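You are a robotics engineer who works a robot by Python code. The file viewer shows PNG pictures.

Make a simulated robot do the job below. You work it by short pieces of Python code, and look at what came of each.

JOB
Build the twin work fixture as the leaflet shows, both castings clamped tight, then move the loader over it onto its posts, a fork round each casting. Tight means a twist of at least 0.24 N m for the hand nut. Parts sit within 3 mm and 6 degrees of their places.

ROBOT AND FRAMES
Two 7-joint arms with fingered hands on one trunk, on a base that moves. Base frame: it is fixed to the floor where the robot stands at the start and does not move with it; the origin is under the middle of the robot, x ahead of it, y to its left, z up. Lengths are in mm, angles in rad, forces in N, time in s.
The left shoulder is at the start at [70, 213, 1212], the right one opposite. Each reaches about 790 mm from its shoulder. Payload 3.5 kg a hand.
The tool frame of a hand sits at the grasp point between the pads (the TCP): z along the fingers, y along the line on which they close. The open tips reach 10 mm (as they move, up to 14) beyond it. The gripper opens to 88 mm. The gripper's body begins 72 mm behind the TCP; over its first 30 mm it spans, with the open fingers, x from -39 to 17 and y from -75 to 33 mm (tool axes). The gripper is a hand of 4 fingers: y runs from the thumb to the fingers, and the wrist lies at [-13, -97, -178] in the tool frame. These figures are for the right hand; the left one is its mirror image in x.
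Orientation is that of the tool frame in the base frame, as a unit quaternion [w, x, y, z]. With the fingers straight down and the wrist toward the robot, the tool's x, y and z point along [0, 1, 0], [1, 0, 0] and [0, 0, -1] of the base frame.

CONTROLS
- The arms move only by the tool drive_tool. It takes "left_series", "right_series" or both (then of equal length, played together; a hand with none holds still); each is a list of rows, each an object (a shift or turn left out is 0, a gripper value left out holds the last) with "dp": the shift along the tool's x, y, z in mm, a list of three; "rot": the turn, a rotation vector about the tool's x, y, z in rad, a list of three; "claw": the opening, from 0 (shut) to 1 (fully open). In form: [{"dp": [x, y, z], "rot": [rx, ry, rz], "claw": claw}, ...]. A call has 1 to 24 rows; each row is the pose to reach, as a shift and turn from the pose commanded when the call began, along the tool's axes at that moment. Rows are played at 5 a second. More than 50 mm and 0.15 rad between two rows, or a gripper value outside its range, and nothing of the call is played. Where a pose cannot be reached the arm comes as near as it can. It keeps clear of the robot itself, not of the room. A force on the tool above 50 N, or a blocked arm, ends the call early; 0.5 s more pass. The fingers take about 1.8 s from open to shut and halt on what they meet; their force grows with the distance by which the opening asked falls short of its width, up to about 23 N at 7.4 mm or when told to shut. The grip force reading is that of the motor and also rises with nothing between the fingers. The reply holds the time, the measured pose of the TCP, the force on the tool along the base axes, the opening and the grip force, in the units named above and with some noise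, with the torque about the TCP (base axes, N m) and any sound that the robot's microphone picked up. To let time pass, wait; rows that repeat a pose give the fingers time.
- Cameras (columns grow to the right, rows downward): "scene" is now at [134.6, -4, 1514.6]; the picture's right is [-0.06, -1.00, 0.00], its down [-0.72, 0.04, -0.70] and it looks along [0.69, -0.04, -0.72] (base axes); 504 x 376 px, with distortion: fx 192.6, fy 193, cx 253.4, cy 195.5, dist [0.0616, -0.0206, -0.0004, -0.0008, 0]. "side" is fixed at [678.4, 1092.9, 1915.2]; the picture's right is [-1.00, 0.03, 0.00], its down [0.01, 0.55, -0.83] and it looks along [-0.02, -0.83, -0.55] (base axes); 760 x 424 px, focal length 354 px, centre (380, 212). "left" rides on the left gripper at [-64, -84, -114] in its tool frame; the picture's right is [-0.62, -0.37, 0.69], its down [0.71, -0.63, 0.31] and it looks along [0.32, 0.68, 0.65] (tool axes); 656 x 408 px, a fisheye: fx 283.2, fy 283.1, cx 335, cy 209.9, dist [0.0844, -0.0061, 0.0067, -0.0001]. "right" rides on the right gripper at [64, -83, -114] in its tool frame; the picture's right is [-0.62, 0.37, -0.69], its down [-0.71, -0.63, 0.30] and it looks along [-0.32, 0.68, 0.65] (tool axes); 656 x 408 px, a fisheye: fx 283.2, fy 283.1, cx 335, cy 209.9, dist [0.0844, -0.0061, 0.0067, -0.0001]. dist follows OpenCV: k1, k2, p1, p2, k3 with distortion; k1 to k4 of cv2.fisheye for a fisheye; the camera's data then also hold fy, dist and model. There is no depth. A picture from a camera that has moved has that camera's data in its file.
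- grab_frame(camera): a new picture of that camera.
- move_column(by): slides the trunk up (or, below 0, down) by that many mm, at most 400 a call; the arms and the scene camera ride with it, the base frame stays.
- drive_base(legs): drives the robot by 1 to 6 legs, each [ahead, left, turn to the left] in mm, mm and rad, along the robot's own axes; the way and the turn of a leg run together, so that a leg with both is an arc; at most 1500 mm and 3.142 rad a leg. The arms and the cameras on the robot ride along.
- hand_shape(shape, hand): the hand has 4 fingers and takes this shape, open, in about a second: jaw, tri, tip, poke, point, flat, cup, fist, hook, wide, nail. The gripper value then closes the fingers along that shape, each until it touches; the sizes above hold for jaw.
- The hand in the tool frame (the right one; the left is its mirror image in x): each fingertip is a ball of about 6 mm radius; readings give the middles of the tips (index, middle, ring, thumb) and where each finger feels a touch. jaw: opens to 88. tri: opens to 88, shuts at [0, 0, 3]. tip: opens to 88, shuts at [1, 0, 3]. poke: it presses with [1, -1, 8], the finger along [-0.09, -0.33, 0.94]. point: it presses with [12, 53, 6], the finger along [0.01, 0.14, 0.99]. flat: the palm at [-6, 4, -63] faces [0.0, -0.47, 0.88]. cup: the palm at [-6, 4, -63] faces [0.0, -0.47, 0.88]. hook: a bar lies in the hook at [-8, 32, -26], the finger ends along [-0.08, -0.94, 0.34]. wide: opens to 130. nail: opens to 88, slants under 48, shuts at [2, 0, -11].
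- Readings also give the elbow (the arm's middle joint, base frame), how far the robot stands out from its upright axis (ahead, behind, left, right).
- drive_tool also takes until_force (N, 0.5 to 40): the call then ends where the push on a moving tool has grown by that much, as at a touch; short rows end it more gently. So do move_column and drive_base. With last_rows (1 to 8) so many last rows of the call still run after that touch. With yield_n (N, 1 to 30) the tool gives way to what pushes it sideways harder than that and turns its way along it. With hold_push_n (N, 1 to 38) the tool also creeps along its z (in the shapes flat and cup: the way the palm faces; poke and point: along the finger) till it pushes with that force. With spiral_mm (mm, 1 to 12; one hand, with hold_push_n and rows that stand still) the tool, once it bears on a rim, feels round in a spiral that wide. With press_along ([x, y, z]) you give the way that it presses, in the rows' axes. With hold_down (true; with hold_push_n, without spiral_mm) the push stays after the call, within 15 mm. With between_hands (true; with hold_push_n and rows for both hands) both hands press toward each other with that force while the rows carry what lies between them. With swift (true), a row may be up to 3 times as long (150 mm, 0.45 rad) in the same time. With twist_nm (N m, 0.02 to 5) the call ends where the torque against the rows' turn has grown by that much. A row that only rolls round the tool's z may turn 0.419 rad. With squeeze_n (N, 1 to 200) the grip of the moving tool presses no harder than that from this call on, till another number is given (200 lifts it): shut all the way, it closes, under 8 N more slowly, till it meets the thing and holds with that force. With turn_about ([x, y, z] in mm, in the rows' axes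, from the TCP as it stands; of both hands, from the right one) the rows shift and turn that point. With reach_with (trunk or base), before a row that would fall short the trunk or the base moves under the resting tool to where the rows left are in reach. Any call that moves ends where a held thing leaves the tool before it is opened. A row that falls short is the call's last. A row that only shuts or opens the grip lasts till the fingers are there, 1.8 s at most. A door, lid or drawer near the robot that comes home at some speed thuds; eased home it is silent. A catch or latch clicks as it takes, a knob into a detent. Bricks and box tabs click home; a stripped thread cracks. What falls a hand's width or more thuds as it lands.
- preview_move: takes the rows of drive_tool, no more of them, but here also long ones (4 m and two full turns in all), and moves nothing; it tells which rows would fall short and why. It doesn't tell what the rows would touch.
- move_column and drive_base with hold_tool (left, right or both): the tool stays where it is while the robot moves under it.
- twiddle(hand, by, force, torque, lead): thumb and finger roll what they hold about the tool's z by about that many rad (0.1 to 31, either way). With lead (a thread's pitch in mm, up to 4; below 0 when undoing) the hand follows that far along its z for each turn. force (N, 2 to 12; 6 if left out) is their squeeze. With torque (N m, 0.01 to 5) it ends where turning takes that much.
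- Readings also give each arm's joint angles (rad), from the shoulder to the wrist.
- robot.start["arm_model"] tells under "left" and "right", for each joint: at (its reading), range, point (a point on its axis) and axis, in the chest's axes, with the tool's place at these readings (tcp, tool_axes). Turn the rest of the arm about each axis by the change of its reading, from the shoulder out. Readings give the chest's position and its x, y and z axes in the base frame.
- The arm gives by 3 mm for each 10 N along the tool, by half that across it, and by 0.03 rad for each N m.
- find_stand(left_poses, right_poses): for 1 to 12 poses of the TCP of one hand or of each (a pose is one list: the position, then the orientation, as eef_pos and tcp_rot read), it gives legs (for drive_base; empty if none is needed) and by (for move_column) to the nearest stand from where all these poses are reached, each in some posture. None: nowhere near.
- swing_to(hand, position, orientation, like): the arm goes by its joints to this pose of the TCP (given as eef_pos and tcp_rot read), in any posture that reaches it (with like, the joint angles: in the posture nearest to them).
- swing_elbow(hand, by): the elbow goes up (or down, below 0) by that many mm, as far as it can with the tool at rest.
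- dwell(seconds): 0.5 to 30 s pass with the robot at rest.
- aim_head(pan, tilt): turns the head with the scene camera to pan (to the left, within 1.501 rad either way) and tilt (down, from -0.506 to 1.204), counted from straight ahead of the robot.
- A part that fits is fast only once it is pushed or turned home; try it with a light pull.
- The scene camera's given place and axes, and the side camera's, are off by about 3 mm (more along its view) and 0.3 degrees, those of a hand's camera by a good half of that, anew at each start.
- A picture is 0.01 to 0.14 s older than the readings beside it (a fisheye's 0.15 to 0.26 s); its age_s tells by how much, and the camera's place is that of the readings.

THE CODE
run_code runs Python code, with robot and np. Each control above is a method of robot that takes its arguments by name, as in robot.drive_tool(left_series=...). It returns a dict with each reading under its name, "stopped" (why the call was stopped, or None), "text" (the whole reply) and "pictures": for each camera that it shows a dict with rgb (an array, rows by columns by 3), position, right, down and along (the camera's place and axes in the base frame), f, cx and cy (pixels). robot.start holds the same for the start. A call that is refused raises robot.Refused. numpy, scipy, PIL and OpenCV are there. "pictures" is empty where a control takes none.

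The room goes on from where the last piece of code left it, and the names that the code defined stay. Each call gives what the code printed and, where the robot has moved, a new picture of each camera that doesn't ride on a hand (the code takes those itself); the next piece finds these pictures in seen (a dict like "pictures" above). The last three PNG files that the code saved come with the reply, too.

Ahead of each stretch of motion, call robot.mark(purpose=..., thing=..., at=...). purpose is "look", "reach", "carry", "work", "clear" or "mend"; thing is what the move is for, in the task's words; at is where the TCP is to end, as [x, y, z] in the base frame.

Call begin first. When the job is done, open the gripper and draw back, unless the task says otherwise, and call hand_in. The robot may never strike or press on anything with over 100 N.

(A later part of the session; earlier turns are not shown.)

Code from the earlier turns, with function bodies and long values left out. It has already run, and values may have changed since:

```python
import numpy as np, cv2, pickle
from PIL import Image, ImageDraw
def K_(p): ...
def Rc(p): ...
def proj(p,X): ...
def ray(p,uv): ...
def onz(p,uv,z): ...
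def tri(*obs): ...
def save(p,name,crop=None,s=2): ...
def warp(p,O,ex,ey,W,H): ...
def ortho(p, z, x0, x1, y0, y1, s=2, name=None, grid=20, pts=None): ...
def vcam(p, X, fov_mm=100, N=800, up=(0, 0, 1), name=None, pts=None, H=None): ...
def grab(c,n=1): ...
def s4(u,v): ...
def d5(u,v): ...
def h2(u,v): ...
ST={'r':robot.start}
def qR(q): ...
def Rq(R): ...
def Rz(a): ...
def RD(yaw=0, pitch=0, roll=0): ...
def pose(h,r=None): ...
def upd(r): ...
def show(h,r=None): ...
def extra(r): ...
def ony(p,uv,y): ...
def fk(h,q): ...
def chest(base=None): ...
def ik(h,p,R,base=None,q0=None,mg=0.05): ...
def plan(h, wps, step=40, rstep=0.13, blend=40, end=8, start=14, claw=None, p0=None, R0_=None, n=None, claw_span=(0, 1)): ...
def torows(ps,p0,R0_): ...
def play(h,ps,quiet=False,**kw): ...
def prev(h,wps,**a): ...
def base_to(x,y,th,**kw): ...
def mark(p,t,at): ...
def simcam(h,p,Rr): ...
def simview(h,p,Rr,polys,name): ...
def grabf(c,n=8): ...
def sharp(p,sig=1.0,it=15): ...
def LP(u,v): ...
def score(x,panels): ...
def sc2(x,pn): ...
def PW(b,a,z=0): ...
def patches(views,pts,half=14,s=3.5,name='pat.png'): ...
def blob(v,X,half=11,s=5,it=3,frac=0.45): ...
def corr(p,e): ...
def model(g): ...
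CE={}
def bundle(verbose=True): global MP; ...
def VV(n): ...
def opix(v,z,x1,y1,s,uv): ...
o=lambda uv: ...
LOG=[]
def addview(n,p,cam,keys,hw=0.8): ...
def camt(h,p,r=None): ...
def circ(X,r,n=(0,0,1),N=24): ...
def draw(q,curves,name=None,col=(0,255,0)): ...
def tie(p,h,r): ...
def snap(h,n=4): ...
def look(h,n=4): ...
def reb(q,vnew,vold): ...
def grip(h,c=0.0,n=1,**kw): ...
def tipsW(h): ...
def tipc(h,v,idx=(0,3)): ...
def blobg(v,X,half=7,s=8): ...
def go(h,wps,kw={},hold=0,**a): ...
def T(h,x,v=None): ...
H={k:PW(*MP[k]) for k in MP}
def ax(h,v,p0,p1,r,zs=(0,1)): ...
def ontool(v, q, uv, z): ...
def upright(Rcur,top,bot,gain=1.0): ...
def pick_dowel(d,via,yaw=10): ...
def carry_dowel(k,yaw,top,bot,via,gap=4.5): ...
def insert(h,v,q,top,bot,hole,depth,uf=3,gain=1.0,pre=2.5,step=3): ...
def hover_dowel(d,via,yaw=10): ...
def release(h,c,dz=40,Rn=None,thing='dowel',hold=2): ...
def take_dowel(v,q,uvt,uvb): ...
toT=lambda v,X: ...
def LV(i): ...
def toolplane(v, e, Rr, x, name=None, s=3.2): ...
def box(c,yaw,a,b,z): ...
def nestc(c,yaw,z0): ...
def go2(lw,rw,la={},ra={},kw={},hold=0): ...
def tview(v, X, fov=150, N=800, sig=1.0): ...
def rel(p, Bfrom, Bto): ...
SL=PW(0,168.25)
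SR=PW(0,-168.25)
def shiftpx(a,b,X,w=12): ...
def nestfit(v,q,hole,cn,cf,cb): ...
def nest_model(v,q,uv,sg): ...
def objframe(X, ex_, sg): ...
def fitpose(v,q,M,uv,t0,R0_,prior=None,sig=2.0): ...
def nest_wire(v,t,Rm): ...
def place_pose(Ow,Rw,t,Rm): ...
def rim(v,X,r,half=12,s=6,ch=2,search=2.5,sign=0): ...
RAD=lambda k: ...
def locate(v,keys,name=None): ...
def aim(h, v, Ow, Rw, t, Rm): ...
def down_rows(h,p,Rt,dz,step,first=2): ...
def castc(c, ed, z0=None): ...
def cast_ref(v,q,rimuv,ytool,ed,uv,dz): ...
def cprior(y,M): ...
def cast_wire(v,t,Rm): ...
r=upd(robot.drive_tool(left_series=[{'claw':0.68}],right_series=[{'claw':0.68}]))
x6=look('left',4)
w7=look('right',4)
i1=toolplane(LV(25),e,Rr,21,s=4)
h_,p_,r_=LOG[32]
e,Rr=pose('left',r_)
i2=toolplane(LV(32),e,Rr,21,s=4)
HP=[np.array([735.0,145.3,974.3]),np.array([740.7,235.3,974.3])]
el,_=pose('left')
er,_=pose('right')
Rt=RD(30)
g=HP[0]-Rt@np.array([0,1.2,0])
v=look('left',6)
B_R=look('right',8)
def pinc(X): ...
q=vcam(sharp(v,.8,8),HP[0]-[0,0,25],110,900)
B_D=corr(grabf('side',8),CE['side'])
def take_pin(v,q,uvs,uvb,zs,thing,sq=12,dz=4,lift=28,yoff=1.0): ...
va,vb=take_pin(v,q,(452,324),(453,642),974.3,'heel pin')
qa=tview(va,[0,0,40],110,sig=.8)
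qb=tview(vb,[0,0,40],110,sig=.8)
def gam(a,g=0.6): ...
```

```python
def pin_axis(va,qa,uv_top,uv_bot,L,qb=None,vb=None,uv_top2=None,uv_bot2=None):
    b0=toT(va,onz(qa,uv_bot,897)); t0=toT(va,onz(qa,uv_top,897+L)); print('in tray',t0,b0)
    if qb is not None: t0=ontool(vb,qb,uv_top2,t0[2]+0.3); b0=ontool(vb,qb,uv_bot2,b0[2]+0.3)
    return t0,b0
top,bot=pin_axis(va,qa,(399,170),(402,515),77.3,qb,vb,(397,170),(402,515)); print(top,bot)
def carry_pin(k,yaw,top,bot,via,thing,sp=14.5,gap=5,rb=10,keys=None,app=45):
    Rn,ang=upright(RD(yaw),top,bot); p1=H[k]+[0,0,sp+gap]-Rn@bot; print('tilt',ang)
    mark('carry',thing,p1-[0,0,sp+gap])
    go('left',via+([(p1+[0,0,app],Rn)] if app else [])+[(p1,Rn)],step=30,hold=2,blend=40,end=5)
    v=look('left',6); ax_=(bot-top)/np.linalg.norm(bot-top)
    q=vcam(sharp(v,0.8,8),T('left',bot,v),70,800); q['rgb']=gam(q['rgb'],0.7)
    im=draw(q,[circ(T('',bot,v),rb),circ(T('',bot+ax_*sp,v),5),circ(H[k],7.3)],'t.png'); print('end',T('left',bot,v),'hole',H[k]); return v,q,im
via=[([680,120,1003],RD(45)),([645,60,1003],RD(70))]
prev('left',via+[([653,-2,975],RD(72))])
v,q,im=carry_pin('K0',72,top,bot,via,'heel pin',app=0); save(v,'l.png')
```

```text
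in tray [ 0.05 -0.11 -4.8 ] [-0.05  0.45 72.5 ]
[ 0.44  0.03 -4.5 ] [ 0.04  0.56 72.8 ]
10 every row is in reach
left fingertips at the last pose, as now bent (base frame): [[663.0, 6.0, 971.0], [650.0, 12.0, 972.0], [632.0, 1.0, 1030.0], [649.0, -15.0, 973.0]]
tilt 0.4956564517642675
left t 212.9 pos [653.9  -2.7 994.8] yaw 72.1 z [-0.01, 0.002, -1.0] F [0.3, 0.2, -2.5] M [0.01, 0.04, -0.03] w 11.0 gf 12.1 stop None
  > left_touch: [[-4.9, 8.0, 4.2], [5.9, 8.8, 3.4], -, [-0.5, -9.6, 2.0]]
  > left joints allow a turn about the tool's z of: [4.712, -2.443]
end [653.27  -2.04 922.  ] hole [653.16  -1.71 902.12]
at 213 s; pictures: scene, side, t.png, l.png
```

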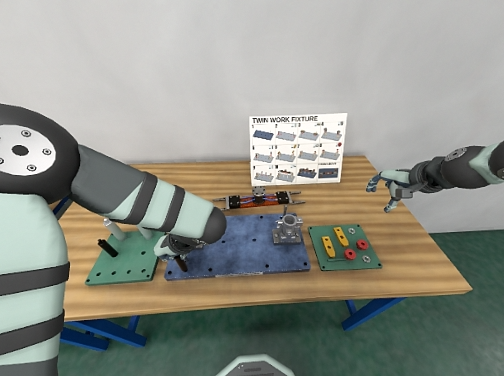

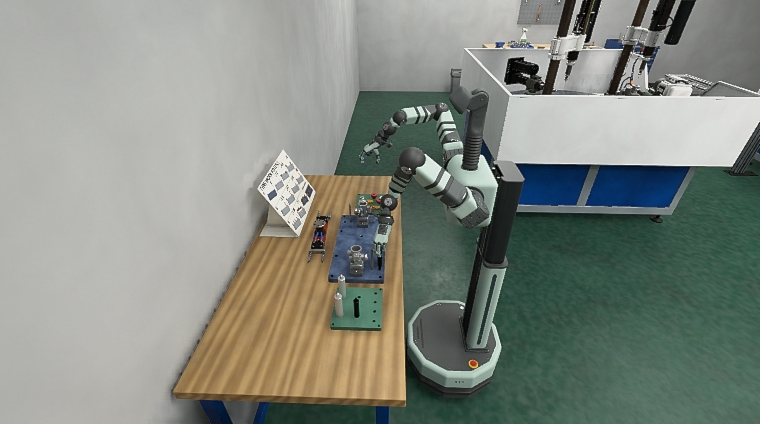

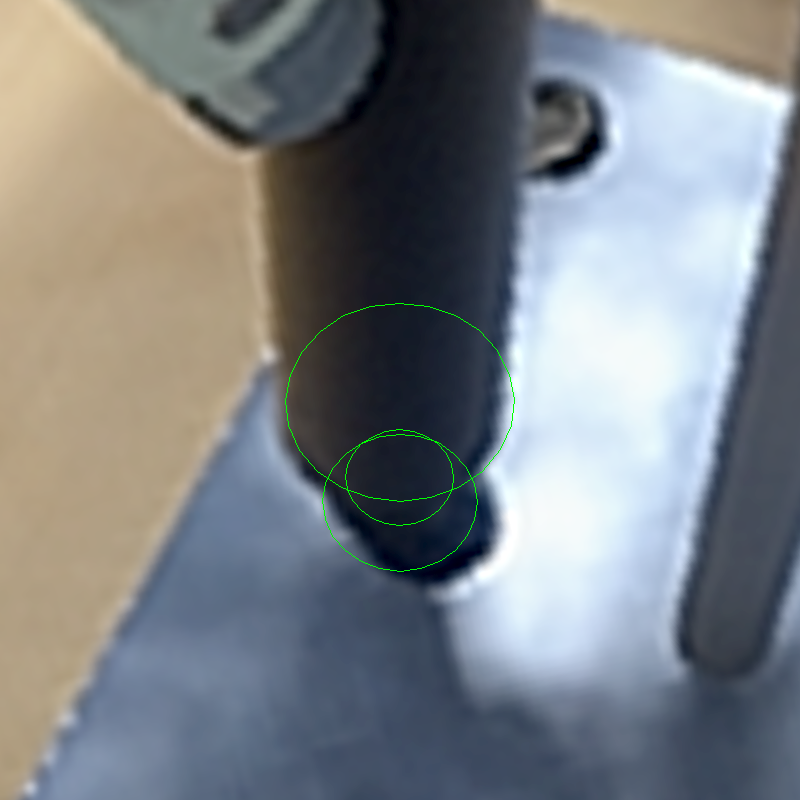

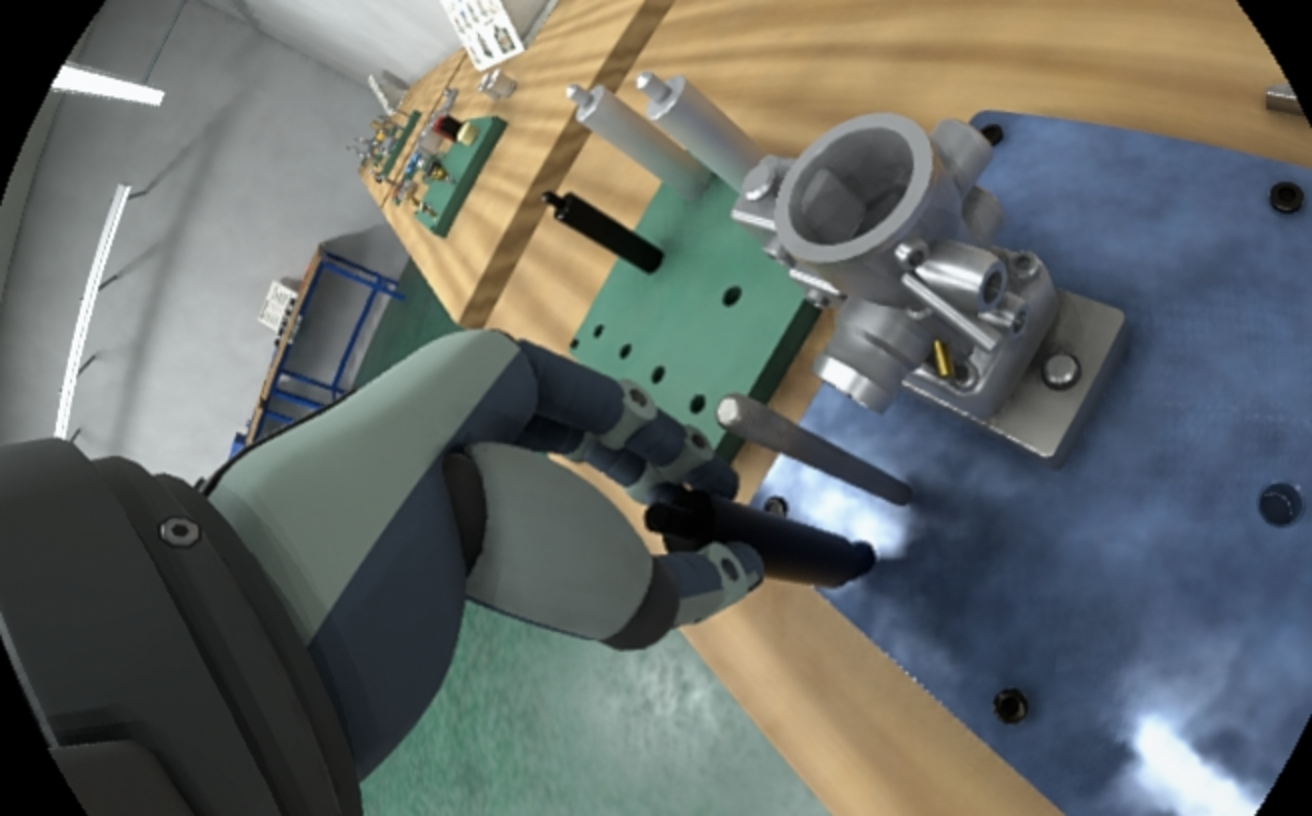

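```python
vc=locate(v,'F1 H2 B1 B0'); print('K0 by bolts at px',proj(q,v['position']+(H['K0']-vc['position'])@Rc(vc).T@Rc(v)))
hole=onz(q,(426,520),902.1); b2_=ontool(v,q,(391,402),bot[2]); print(hole,b2_)
def put_pin(v,top,bot,hole,sp=14.5,uf=5,pre=2.5,gain=1.0):
    ax_=(bot-top)/np.linalg.norm(bot-top)
    r=insert('left',v,None,top,bot+ax_*sp,hole,sp+2.5,uf=uf,pre=pre,gain=gain,step=2.5); print('body bottom above plate',T('left',bot)[2]-902.1); return r
put_pin(v,top,b2_,hole)
v=look('left',6); q=vcam(sharp(v,0.8,8),H['K0']+[0,0,10],70,800); q['rgb']=gam(q['rgb'],0.7); _=draw(q,[circ(H['K0'],10)],'t.png')
```

```text
locate [-1.78  0.02  1.14 -0.59  0.94  1.11] res mm [('F1', [0.1, -0.1]), ('H2', [-0.6, -0.0]), ('B1', [-0.1, 0.1]), ('B0', [0.8, 0.1])]
K0 by bolts at px [[421.18 512.62]]
[656.13  -2.68 902.1 ] [ 0.52 -0.09 72.8 ]
tilt 0.7 shift [ 3.7  -0.18 -5.41]
left t 215.8 pos [657.   -2.1 974.1] yaw 71.9 z [0.004, -0.003, -1.0] F [-0.2, -0.4, -1.1] M [0.02, -0.01, 0.01] w 11.4 gf 11.4 stop stopped in row 10 (left hand): the force on the tool changed by as much as was asked; the commanded pose now lies on the row's line, as far along as the tool got
  > left_touch: [[-4.7, 6.9, 4.4], [6.1, 9.1, 3.2], -, [0.4, -9.9, 2.2]]
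  > left joints allow a turn about the tool's z of: [4.712, -2.443]
  > stopped in row 10 (left hand): the force on the tool changed by as much as was asked; the commanded pose now lies on the row's line, as far along as the tool got
end [656.77  -2.27 886.8 ] [[-7.1, 9.8, 4.5], [7.8, 12.4, 4.1], [21.6, -4.4, -54.3], [0.7, -14.0, 1.9]]
body bottom above plate -0.8049255005455507
at 216 s; pictures: scene, side, t.png
```

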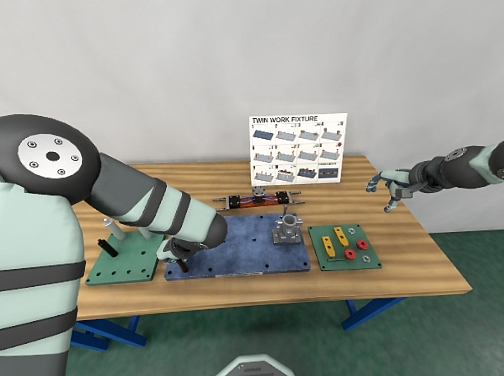

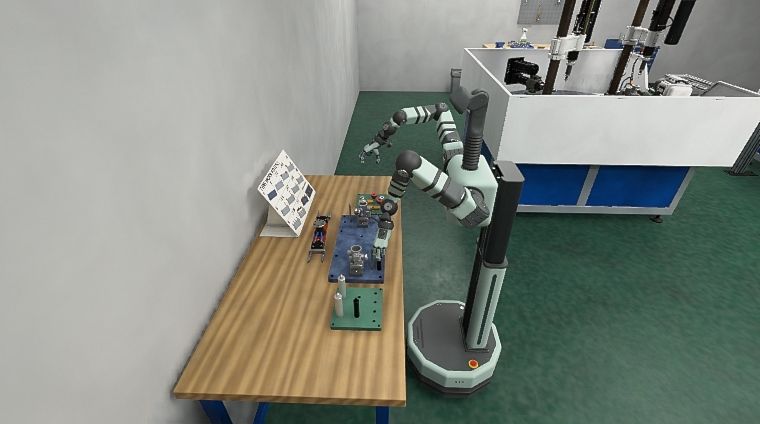

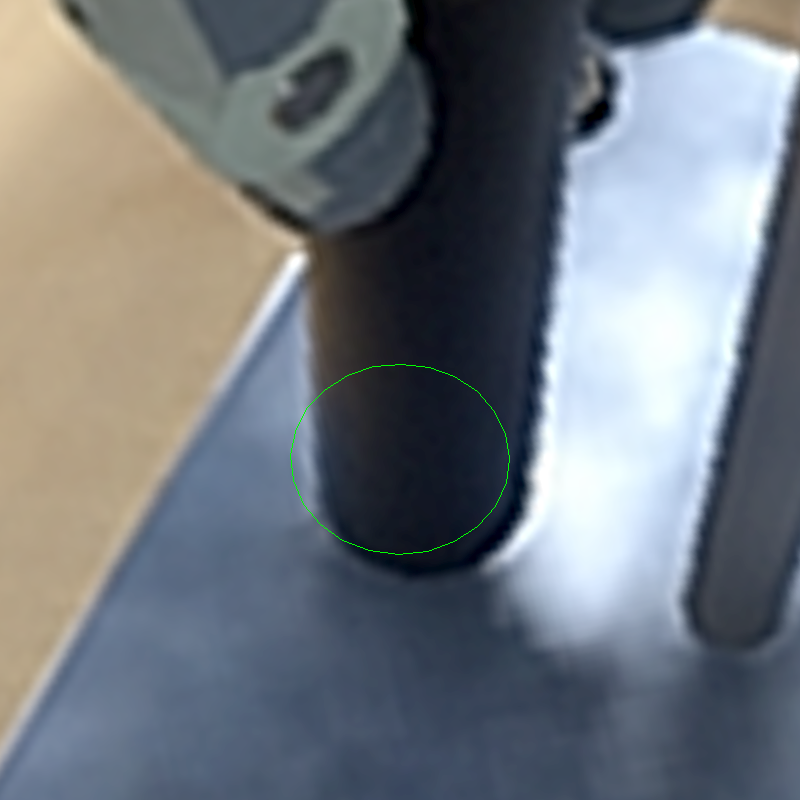

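```python
e,Rr=pose('left'); mark('clear','heel pin',e+[0,0,50]); grip('left',0.36,1)
Rt=RD(20); g=HP[1]-Rt@np.array([0,0.3,0]); mark('reach','heel pin',[g[0],g[1],970])
go('left',[(e+[-1,0,55],None),([680,120,1040],RD(45)),([g[0]-4,g[1]-3,1040],Rt),([g[0],g[1],1000],Rt)],step=36,hold=2)
v=look('left',6); q=vcam(sharp(v,.8,8),HP[1]-[0,0,25],110,900); q['rgb']=gam(q['rgb'],.7)
def pinc(X): return [circ(X,9.7),circ(X-[0,0,77.3],9.7)]
_=draw(q,pinc(HP[1]),'t.png'); save(v,'l.png')
```

```text
left t 218.0 pos [656.7  -1.  972.6] yaw 71.9 z [0.004, -0.003, -1.0] F [-0.2, 0.2, -0.9] M [0.0, 0.0, 0.02] w 33.4 gf 0.1 stop None
  > left joints allow a turn about the tool's z of: [4.712, -2.443]
  tips [[-7.8, 22.5, 3.2], [7.8, 22.3, 2.6], [20.8, -5.4, -47.3], [-0.5, -23.5, 2.4]]
left t 221.7 pos [ 740.7  233.9 1000.7] yaw 20.1 z [0.002, -0.001, -1.0] F [-0.9, -0.4, 0.3] M [-0.02, -0.01, 0.0] w 33.4 gf 0.0 stop None
  > left joints allow a turn about the tool's z of: [4.014, -2.094]
at 222 s; pictures: scene, side, t.png, l.png
```

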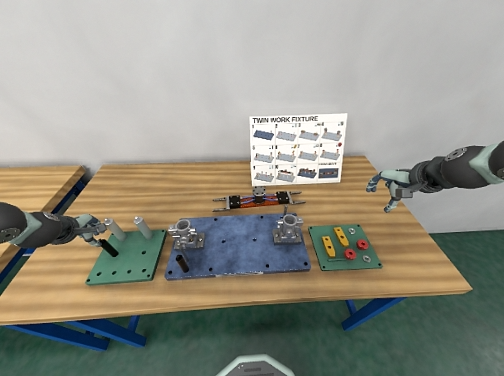

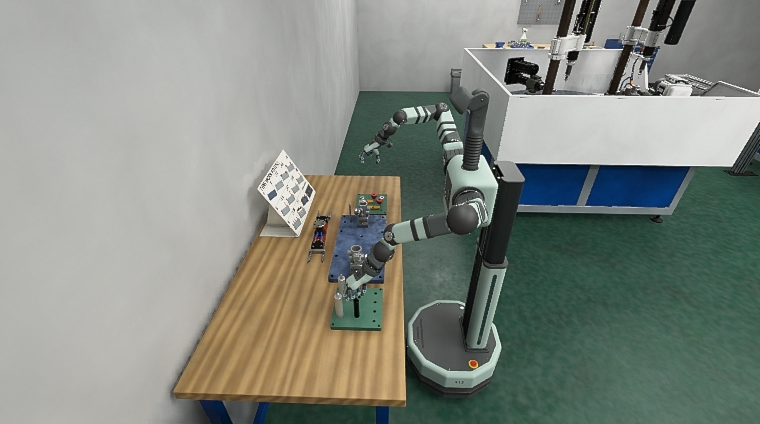

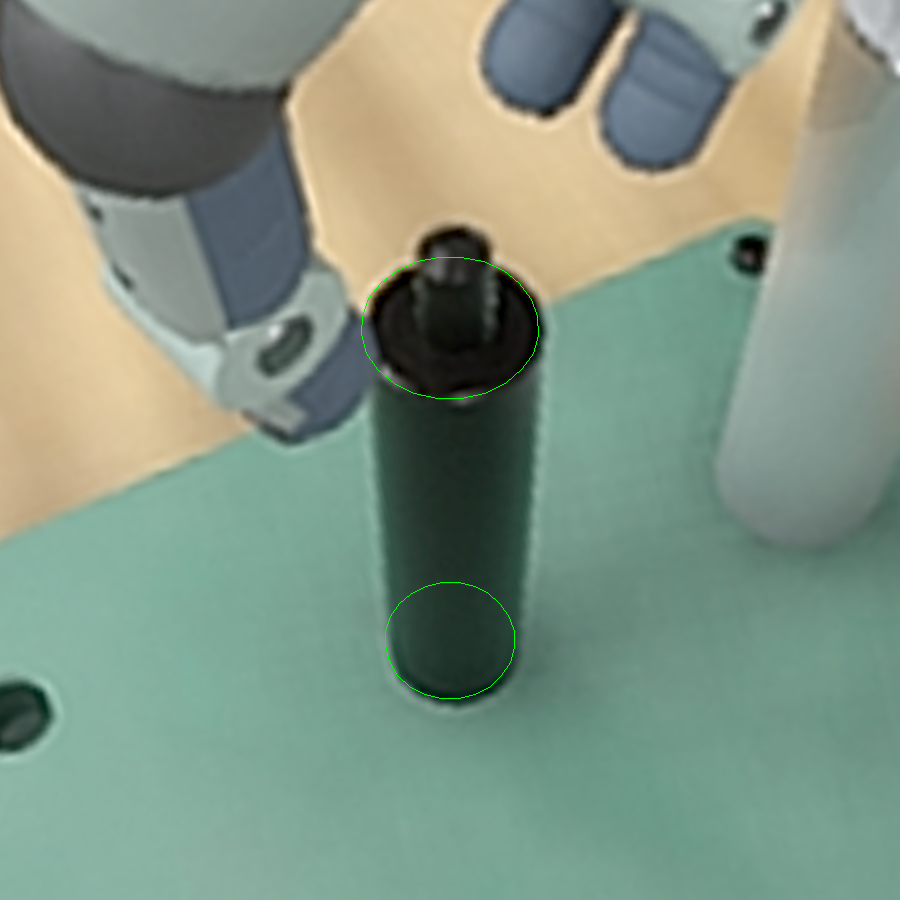

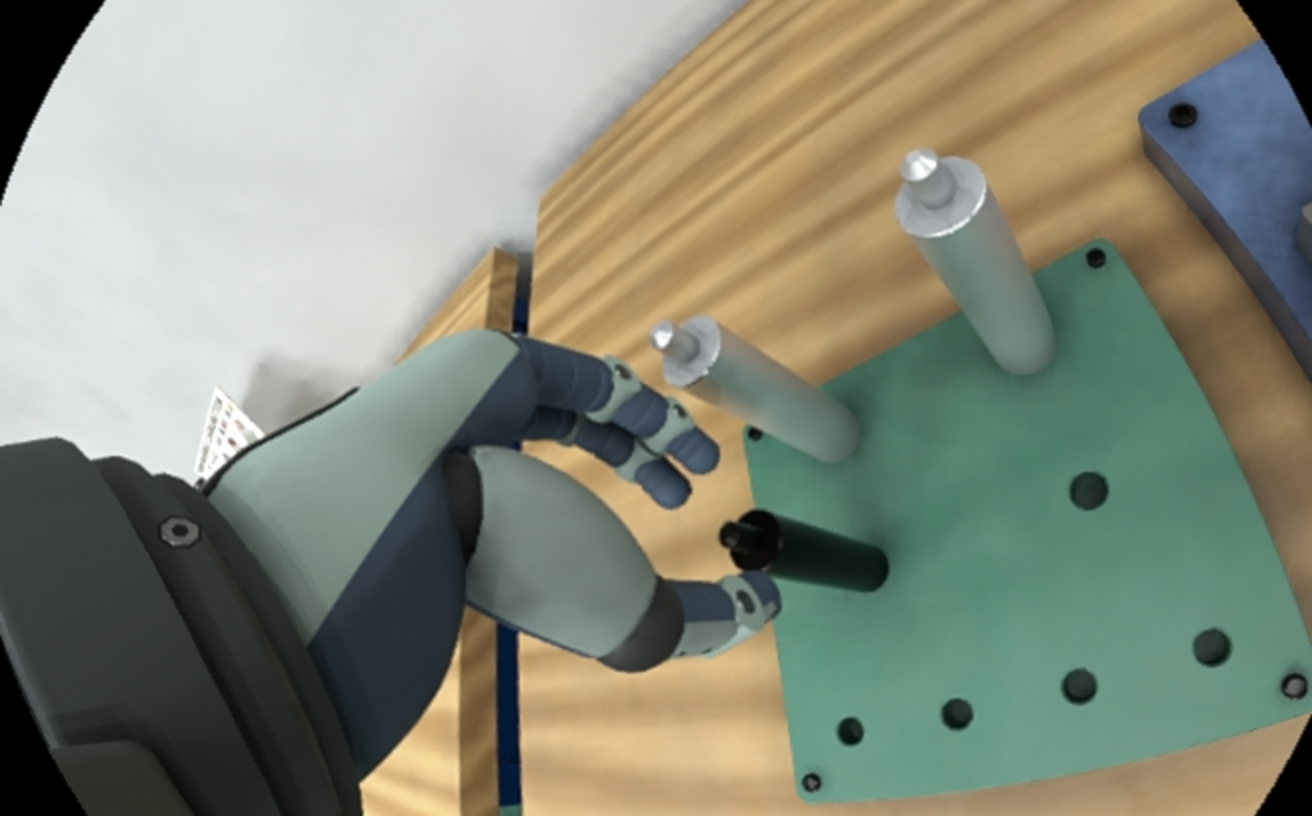

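```python
vPost=v
va,vb=take_pin(v,q,(456,331),(454,646),974.3,'heel pin',yoff=0.3)
qa=tview(va,[0,0,40],110,sig=.8); qb=tview(vb,[0,0,40],110,sig=.8)
Image.fromarray(gam(np.hstack([qa['rgb'],qb['rgb']]),0.7)).save('t.png')
```

```text
[740.88 234.35 974.3 ] [740.63 234.04 897.  ] [740.47 234.09 970.3 ]
left t 222.8 pos [741.5 234.3 970.9] yaw 20.1 z [0.002, -0.001, -1.0] F [0.2, -0.1, 0.1] M [0.01, 0.04, 0.03] w 33.4 gf 0.0 stop None
  > left joints allow a turn about the tool's z of: [4.014, -2.094]
left t 224.3 pos [741.7 234.3 970.7] yaw 20.2 z [0.002, -0.001, -1.0] F [0.5, 0.5, 0.3] M [0.01, -0.01, -0.05] w 13.9 gf 5.6 stop None
  > left_touch: [[-4.7, 4.7, 4.3], -, -, [1.1, -11.3, 2.2]]
  > left joints allow a turn about the tool's z of: [4.014, -2.094]
  tips [[-7.3, 7.2, 3.0], [6.9, 13.2, 3.4], [20.8, -5.4, -47.3], [0.1, -17.9, 3.2]]
poor grip
Traceback (most recent call last):
  File "code79", line 4, in <module>
    qa=tview(va,[0,0,40],110,sig=.8); qb=tview(vb,[0,0,40],110,sig=.8)
  File "code52", line 16, in tview
    return vcam(sharp(v,sig,10),T('',X,v),fov,N,up=-v['Rt'][:,2])
                ~~~~~^^^^^^^^^^
  File "code9", line 8, in sharp
    a=p.get('f32',p['rgb']).astype(np.float32)+5; e=a.copy()
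      ^^^^^
AttributeError: 'NoneType' object has no attribute 'get'
at 224 s; pictures: scene, side
```

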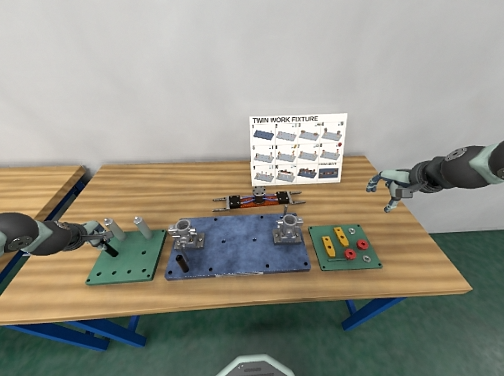

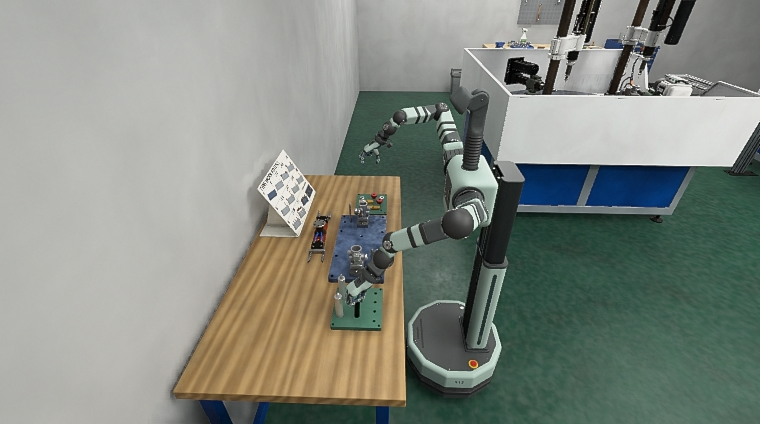

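```python
r=grip('left',0.0,2,squeeze_n=12)
va=look('left',6); qa=tview(va,[0,0,40],110,sig=.8)
if sum(t is not None for t in [r['left_touch'][i] for i in (0,1,3)])==3:
    e,Rr=pose('left'); mark('carry','heel pin',e+[0,0,28])
    go('left',[(e+[0,0,28],None)],step=9,hold=2); print(ST['r']['left_fingertips'],ST['r']['left_mean force'])
vb=look('left',6); qb=tview(vb,[0,0,40],110,sig=.8)
Image.fromarray(gam(np.hstack([qa['rgb'],qb['rgb']]),0.7)).save('t.png')
```

```text
left t 225.2 pos [741.6 234.3 970.5] yaw 20.2 z [0.002, -0.001, -1.0] F [0.8, 0.1, -0.5] M [0.03, 0.01, -0.01] w 12.3 gf 9.0 stop None
  > left_touch: [[-2.6, 2.2, 1.9], [8.1, 9.7, 3.1], -, [1.3, -9.6, 1.4]]
  > left joints allow a turn about the tool's z of: [4.014, -2.094]
  tips [[-7.3, 4.6, 2.7], [8.1, 12.9, 2.9], [21.1, -6.7, -52.3], [-1.0, -13.5, 1.6]]
left t 226.6 pos [740.2 234.4 996.4] yaw 20.2 z [-0.001, -0.002, -1.0] F [-0.4, -0.3, -2.0] M [0.01, -0.02, -0.01] w 8.5 gf 12.1 stop None
  > left_touch: [[-2.7, 1.9, 2.8], [7.0, 10.2, 4.1], -, [1.0, -8.2, 2.0]]
  > left joints allow a turn about the tool's z of: [4.014, -2.094]
[[-6.5, 2.1, 2.0], [8.1, 13.3, 3.9], [21.4, -4.1, -54.2], [-2.0, -11.6, 1.9]] [-0.37, 0.11, -2.14]
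at 227 s; pictures: scene, side, t.png
```

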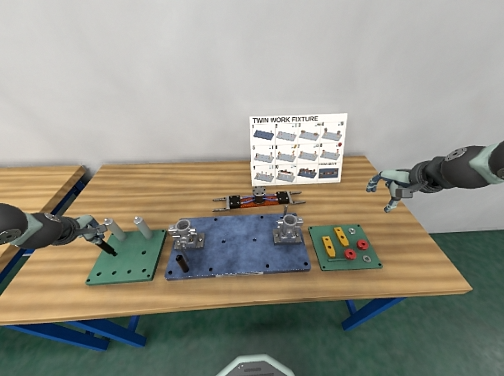

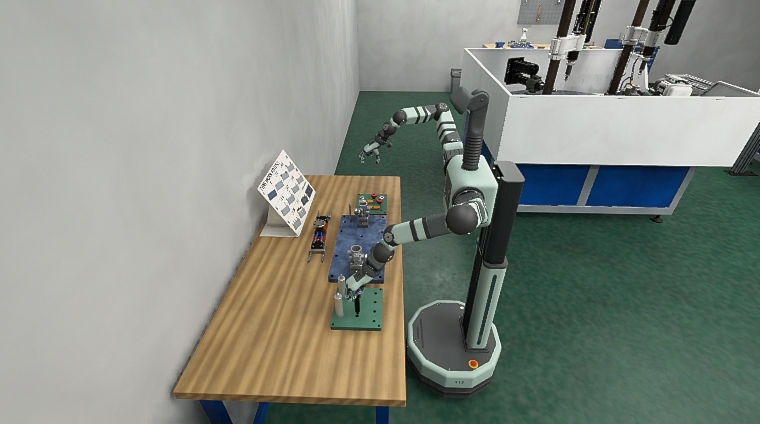

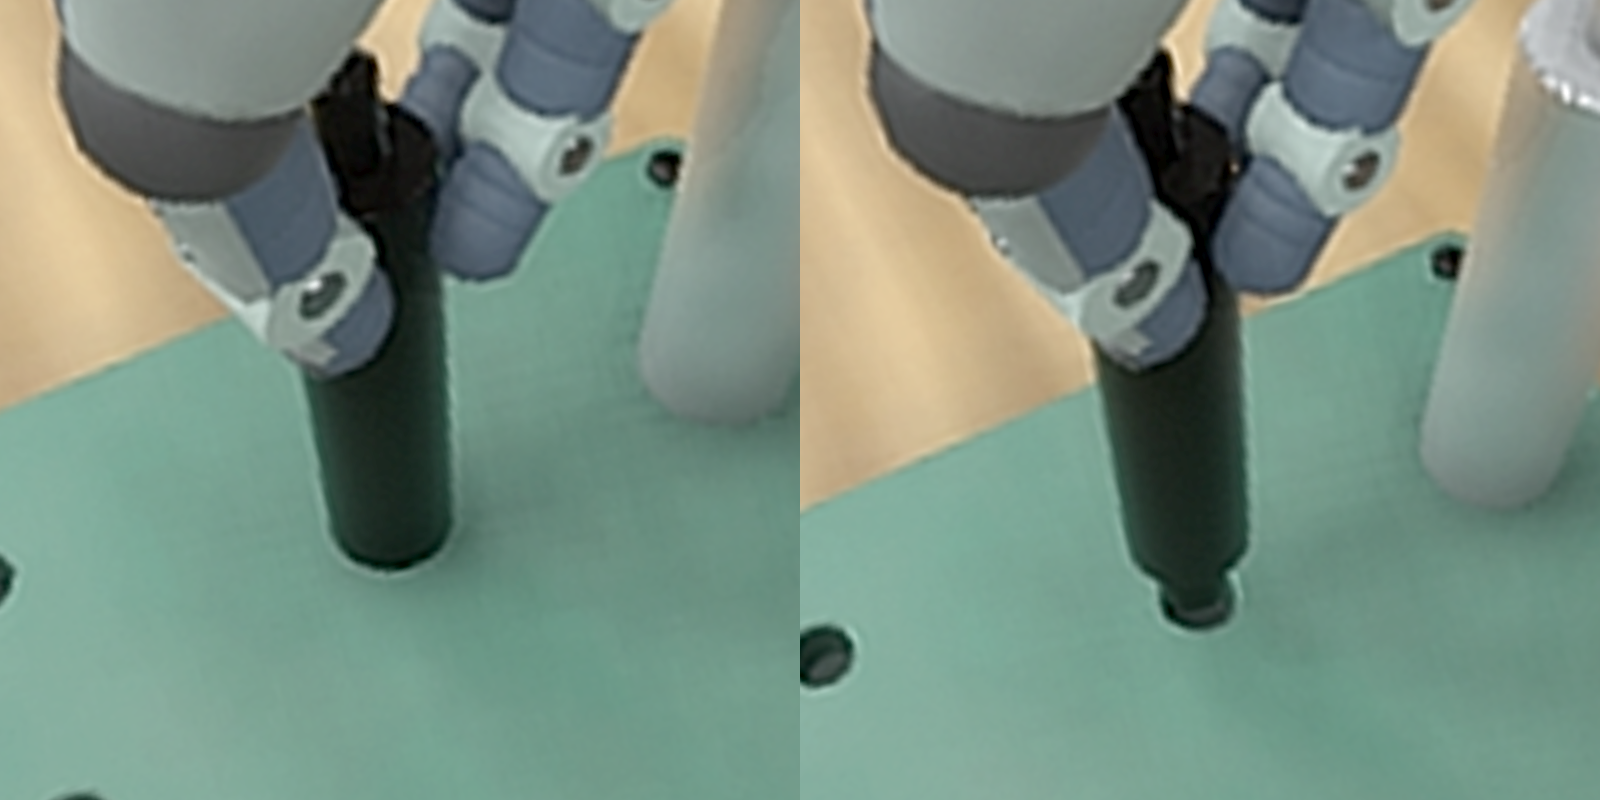

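```python
import inspect
v=look('left',6)
q=vcam(sharp(v,0.8,8),T('left',np.array([0,0,40.]),v),90,800); q['rgb']=gam(q['rgb'],0.7)
save(q,'a.png') if False else None
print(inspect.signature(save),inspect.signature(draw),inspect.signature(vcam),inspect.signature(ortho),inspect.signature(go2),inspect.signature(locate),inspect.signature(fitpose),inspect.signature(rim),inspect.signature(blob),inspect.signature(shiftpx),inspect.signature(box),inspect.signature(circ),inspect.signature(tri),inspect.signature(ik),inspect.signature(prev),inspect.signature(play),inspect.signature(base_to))
draw(q,[],'a.png')
draw(qb,[],'b.png')
draw(qa,[],'c.png')
```

```text
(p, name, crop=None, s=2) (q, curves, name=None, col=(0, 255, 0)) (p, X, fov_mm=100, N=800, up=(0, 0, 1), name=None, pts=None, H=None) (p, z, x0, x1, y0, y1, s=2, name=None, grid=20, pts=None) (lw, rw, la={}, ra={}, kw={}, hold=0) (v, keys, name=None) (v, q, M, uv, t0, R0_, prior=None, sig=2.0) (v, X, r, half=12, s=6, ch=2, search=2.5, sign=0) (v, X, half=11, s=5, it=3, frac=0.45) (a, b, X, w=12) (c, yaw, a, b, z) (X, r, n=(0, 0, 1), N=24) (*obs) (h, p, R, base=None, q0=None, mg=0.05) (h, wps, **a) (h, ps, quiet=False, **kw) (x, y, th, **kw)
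at 227 s; pictures: a.png, b.png, c.png
```

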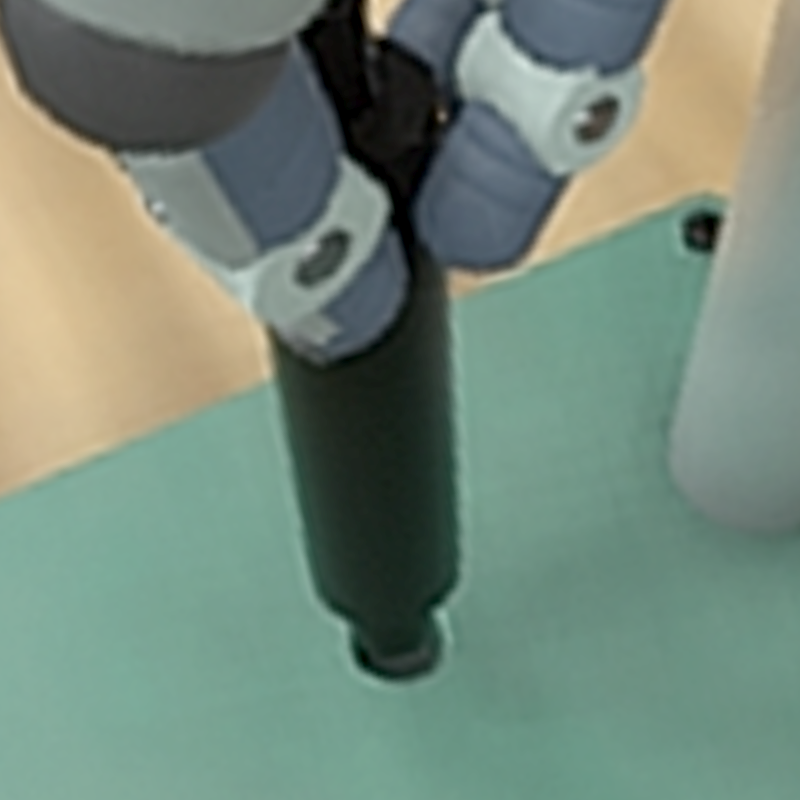

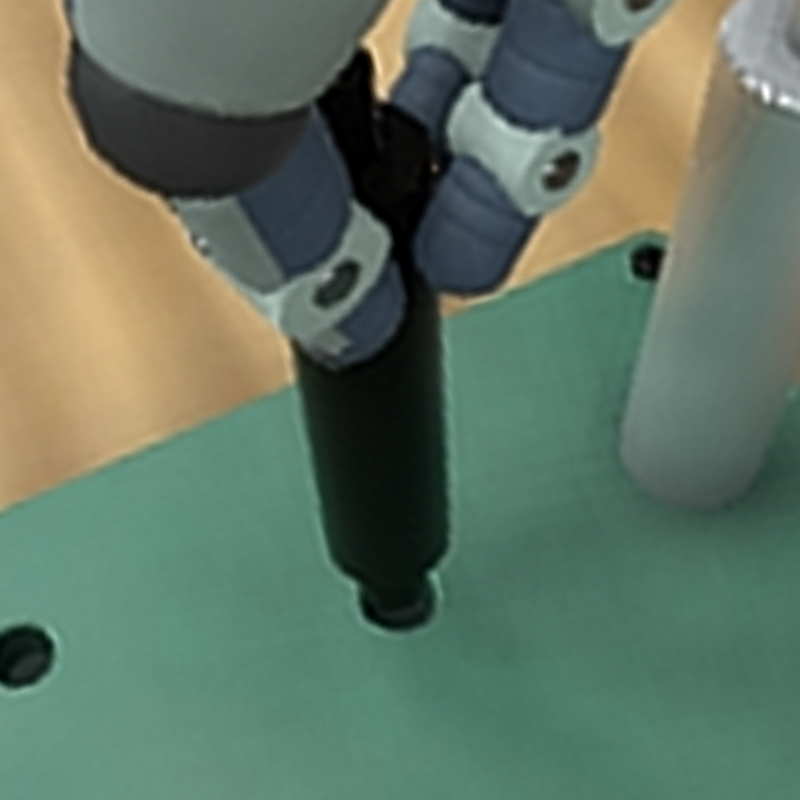

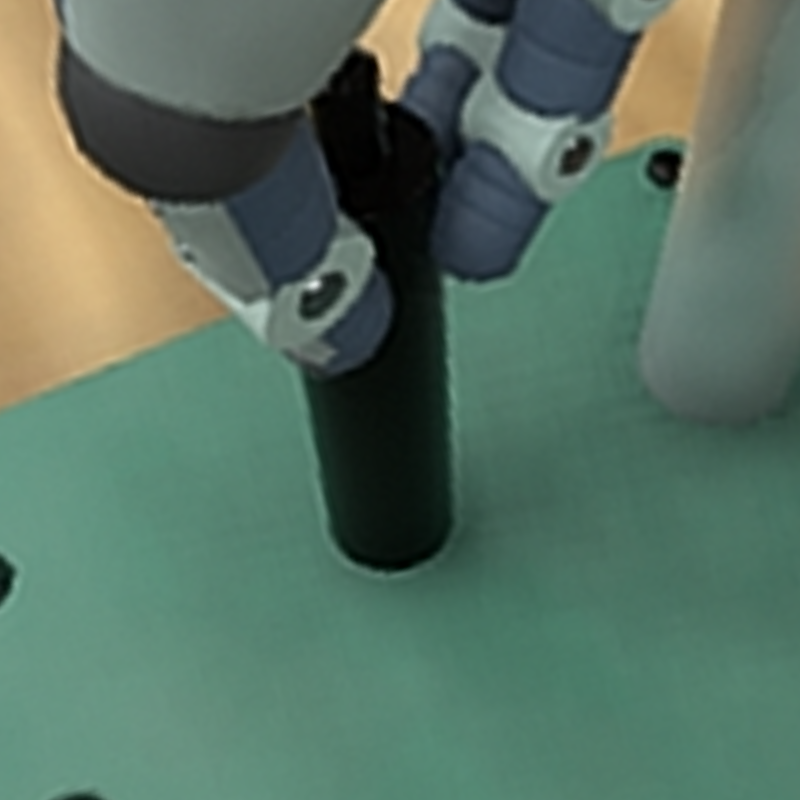

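```python
print(va['eef'],vb['eef'],v['eef'])
hole=onz(qa,(391,515),897); print('hole from qa',hole, onz(qb,(397,603),897), onz(q,(396,651),897))
print('tool',toT(v,hole))
top=np.array([6.8,0.6,-4.]); 
for bot in [np.array([1.5,1,73.3]),np.array([0,1,73.3]),np.array([3,1,73.3])]:
    ax=(bot-top)/np.linalg.norm(bot-top)
bot=np.array([1.5,1,73.3]);ax=(bot-top)/np.linalg.norm(bot-top)
draw(q,[circ(T('',top,v),9.75),circ(T('',bot,v),9.75),circ(T('',bot+ax*14.5,v),6),circ(hole,7)],'a.png')
print(T('',bot+ax*14.5,v))
```

```text
[741.6 234.3 970.5] [740.2 234.4 996.4] [740.2 234.4 996.4]
hole from qa [740.89 235.67 897.  ] [738.7  232.91 897.  ] [738.4  232.57 897.  ]
tool [ 1.07  1.19 99.4 ]
[740.98 235.12 908.63]
at 227 s; pictures: a.png
```

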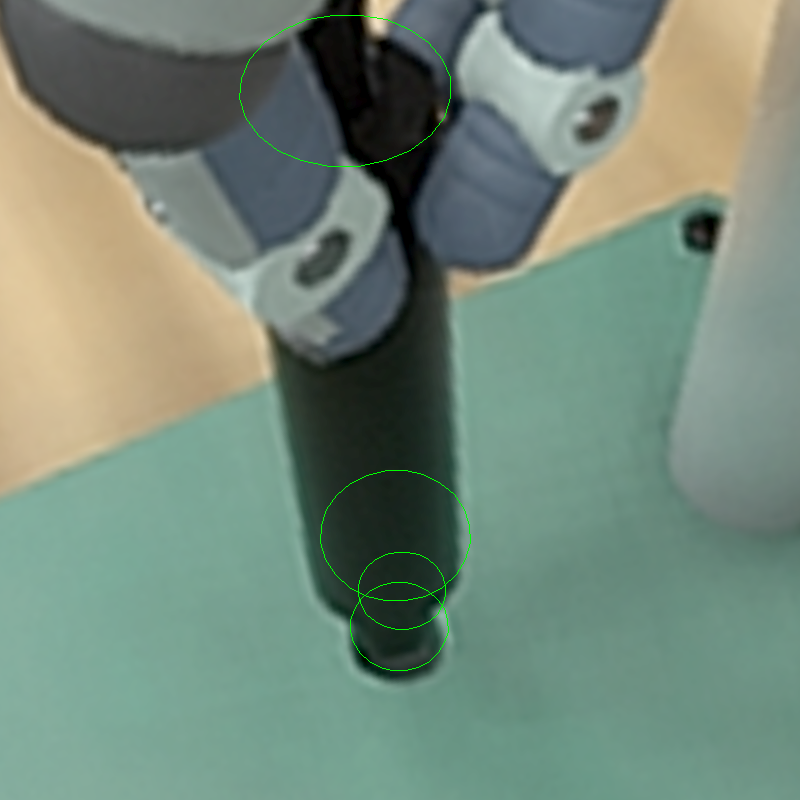

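```python
e,Rr=pose('left')
mark('mend','heel pin',np.array([740.5,234.4,972]))
p0=np.array([740.4,234.2,996.4])
ps=[[p0-[0,0,3*(i+1)],Rr,None] for i in range(9)]
r=play('left',ps,until_force=4)
print(r['stopped'],r['left_fingertips'],r['left_touch'])
v=look('left',6)
q=vcam(sharp(v,0.8,8),T('left',np.array([0,0,35.]),v),100,800); q['rgb']=gam(q['rgb'],0.6)
draw(q,[],'a.png')
```

```text
left t 228.4 pos [740.9 234.5 985.7] yaw 20.2 z [-0.001, -0.002, -1.0] F [0.1, 0.0, -0.7] M [-0.03, -0.04, -0.02] w 9.3 gf 12.2 stop stopped in row 7 (left hand): the force on the tool changed by as much as was asked; the commanded pose now lies on the row's line, as far along as the tool got
  > left_touch: [[-1.3, 2.9, 1.1], [8.4, 9.9, 2.7], -, [2.2, -7.0, 2.1]]
  > left joints allow a turn about the tool's z of: [4.014, -2.094]
  > stopped in row 7 (left hand): the force on the tool changed by as much as was asked; the commanded pose now lies on the row's line, as far along as the tool got
stopped in row 7 (left hand): the force on the tool changed by as much as was asked; the commanded pose now lies on the row's line, as far along as the tool got [[-7.2, 3.1, 1.6], [7.9, 13.4, 3.2], [21.4, -4.1, -54.2], [-0.1, -12.2, 2.7]] [[-1.3, 2.9, 1.1], [8.4, 9.9, 2.7], None, [2.2, -7.0, 2.1]]
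at 228 s; pictures: scene, side, a.png
```

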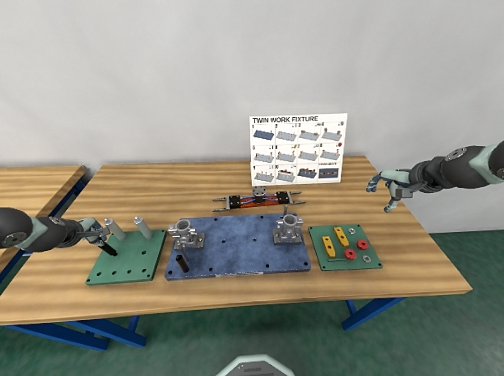

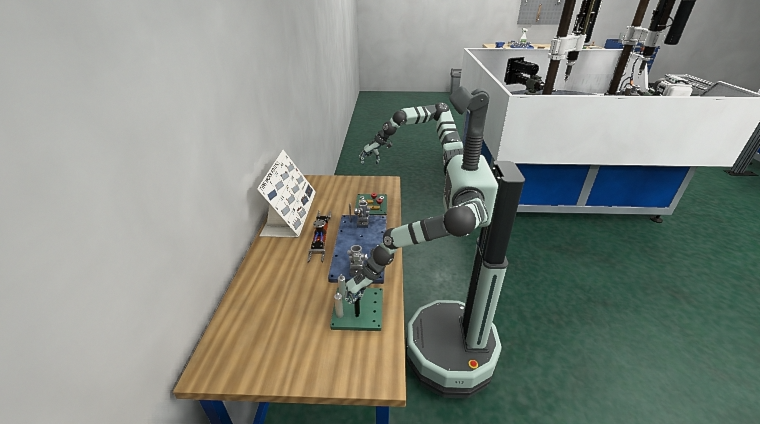

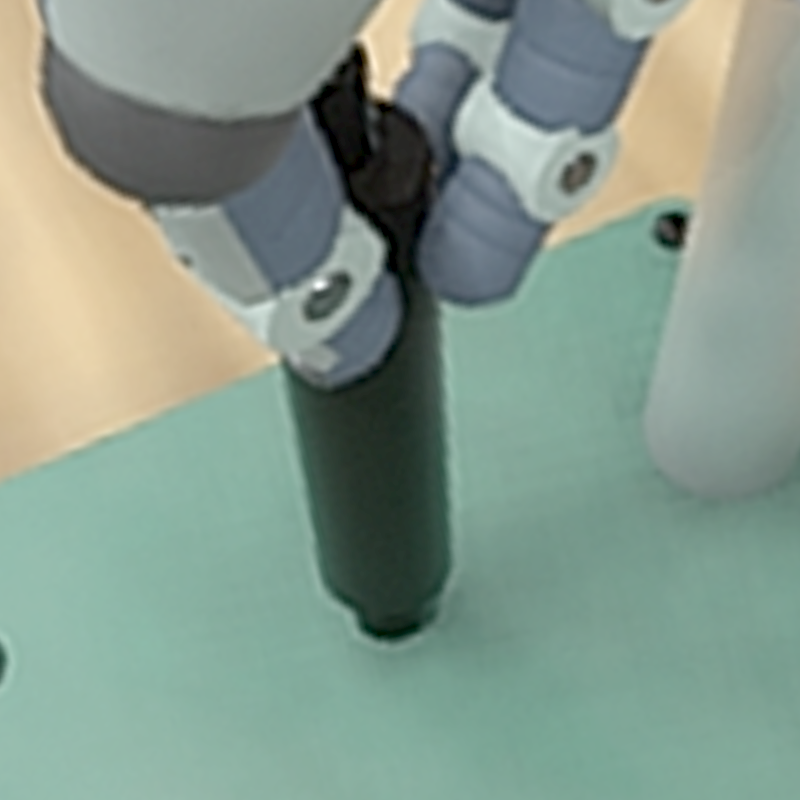

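```python
vc=v
def zoomat(v,X,fov=40,g=0.45,N=600):
    q=vcam(sharp(v,0.8,8),np.array(X,float),fov,N); q['rgb']=gam(q['rgb'],g); return q
hq=np.array([739,233.5,897.])
q1=zoomat(vc,hq); q2=zoomat(vb,hq); q3=zoomat(va,hq)
from PIL import Image
ims=[np.array(draw(q_,[circ(hq,7)])) for q_ in (q1,q2,q3)]
print([type(i) for i in ims],ims[0].shape)
Image.fromarray(np.hstack(ims)).save('a.png')
print(vc['eef'],vb['eef'],va['eef'])
```

```text
[<class 'numpy.ndarray'>, <class 'numpy.ndarray'>, <class 'numpy.ndarray'>] (600, 600, 3)
[740.9 234.5 985.7] [740.2 234.4 996.4] [741.6 234.3 970.5]
at 228 s; pictures: a.png
```

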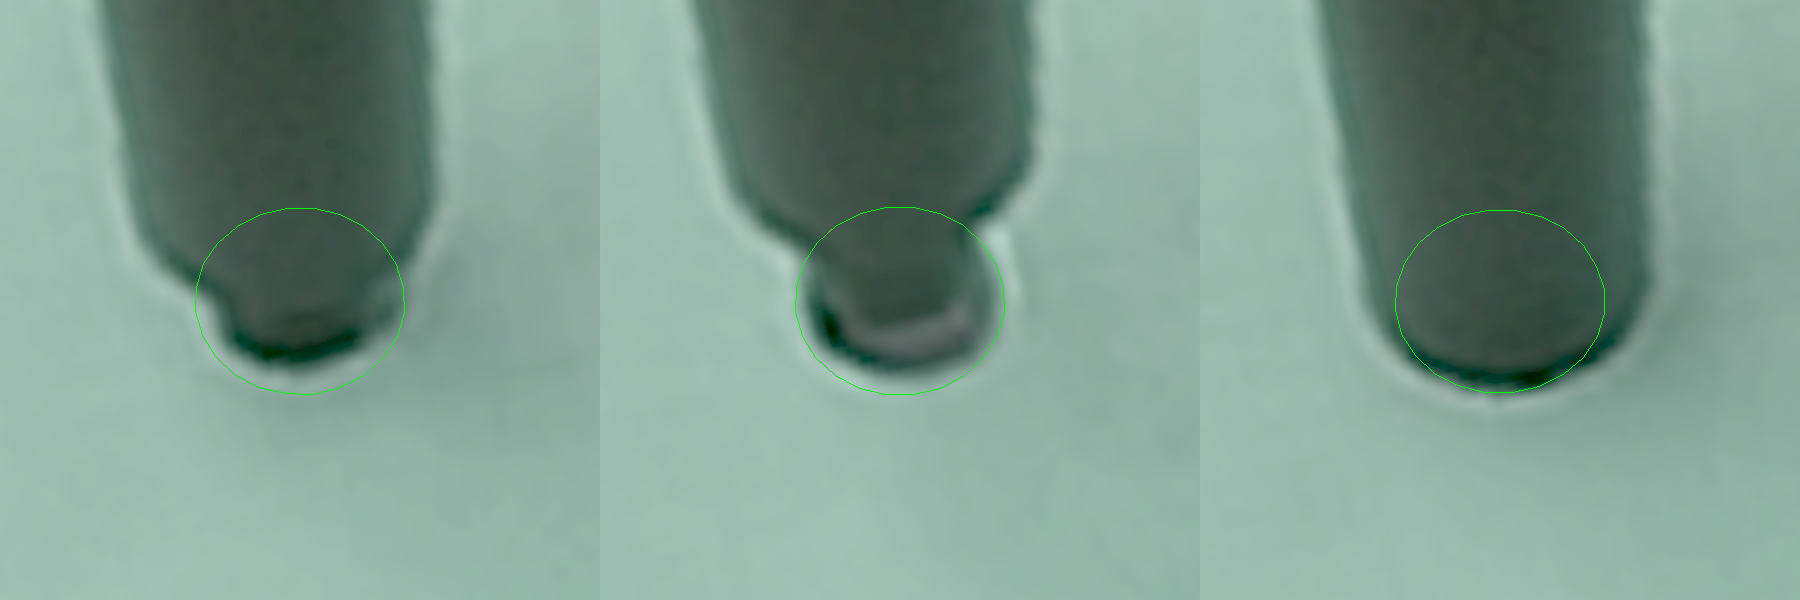

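```python
end=onz(q1,(292,301),897); hol=onz(q1,(305,284),897); print(end,hol,toT(vc,end))
top=np.array([7.6,0.6,-4.]); bot=toT(vc,end)
r=insert('left',vc,None,top,bot,hol,16,uf=4,gain=0.8,pre=1.5,step=2.5)
print(r['stopped'],r['left_touch'])
v=look('left',6)
q=vcam(sharp(v,0.8,8),T('left',np.array([0,0,35.]),v),100,800); q['rgb']=gam(q['rgb'],0.6)
draw(q,[],'a.png')
```

```text
[738.51 233.71 897.  ] [739.91 234.35 897.  ] [ 0.26 -2.46 88.7 ]
tilt 5.0 shift [1.41 0.63 0.  ]
left t 230.4 pos [743.3 229.5 984.8] yaw 19.7 z [0.005, 0.072, -0.997] F [-0.6, 0.5, -0.5] M [-0.01, 0.01, -0.01] w 10.1 gf 11.1 stop stopped in row 7 (left hand): the force on the tool changed by as much as was asked; the commanded pose now lies on the row's line, as far along as the tool got
  > left_touch: [[-1.9, 2.1, 3.2], [7.0, 9.4, 3.3], -, [1.7, -8.6, 2.4]]
  > left joints allow a turn about the tool's z of: [4.014, -4.189]
  > stopped in row 7 (left hand): the force on the tool changed by as much as was asked; the commanded pose now lies on the row's line, as far along as the tool got
end [741.3  235.35 896.28] [[-7.2, 3.1, 1.6], [6.6, 12.9, 2.7], [21.4, -4.1, -54.2], [-0.1, -12.2, 2.7]]
stopped in row 7 (left hand): the force on the tool changed by as much as was asked; the commanded pose now lies on the row's line, as far along as the tool got [[-1.9, 2.1, 3.2], [7.0, 9.4, 3.3], None, [1.7, -8.6, 2.4]]
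at 230 s; pictures: scene, side, a.png
```

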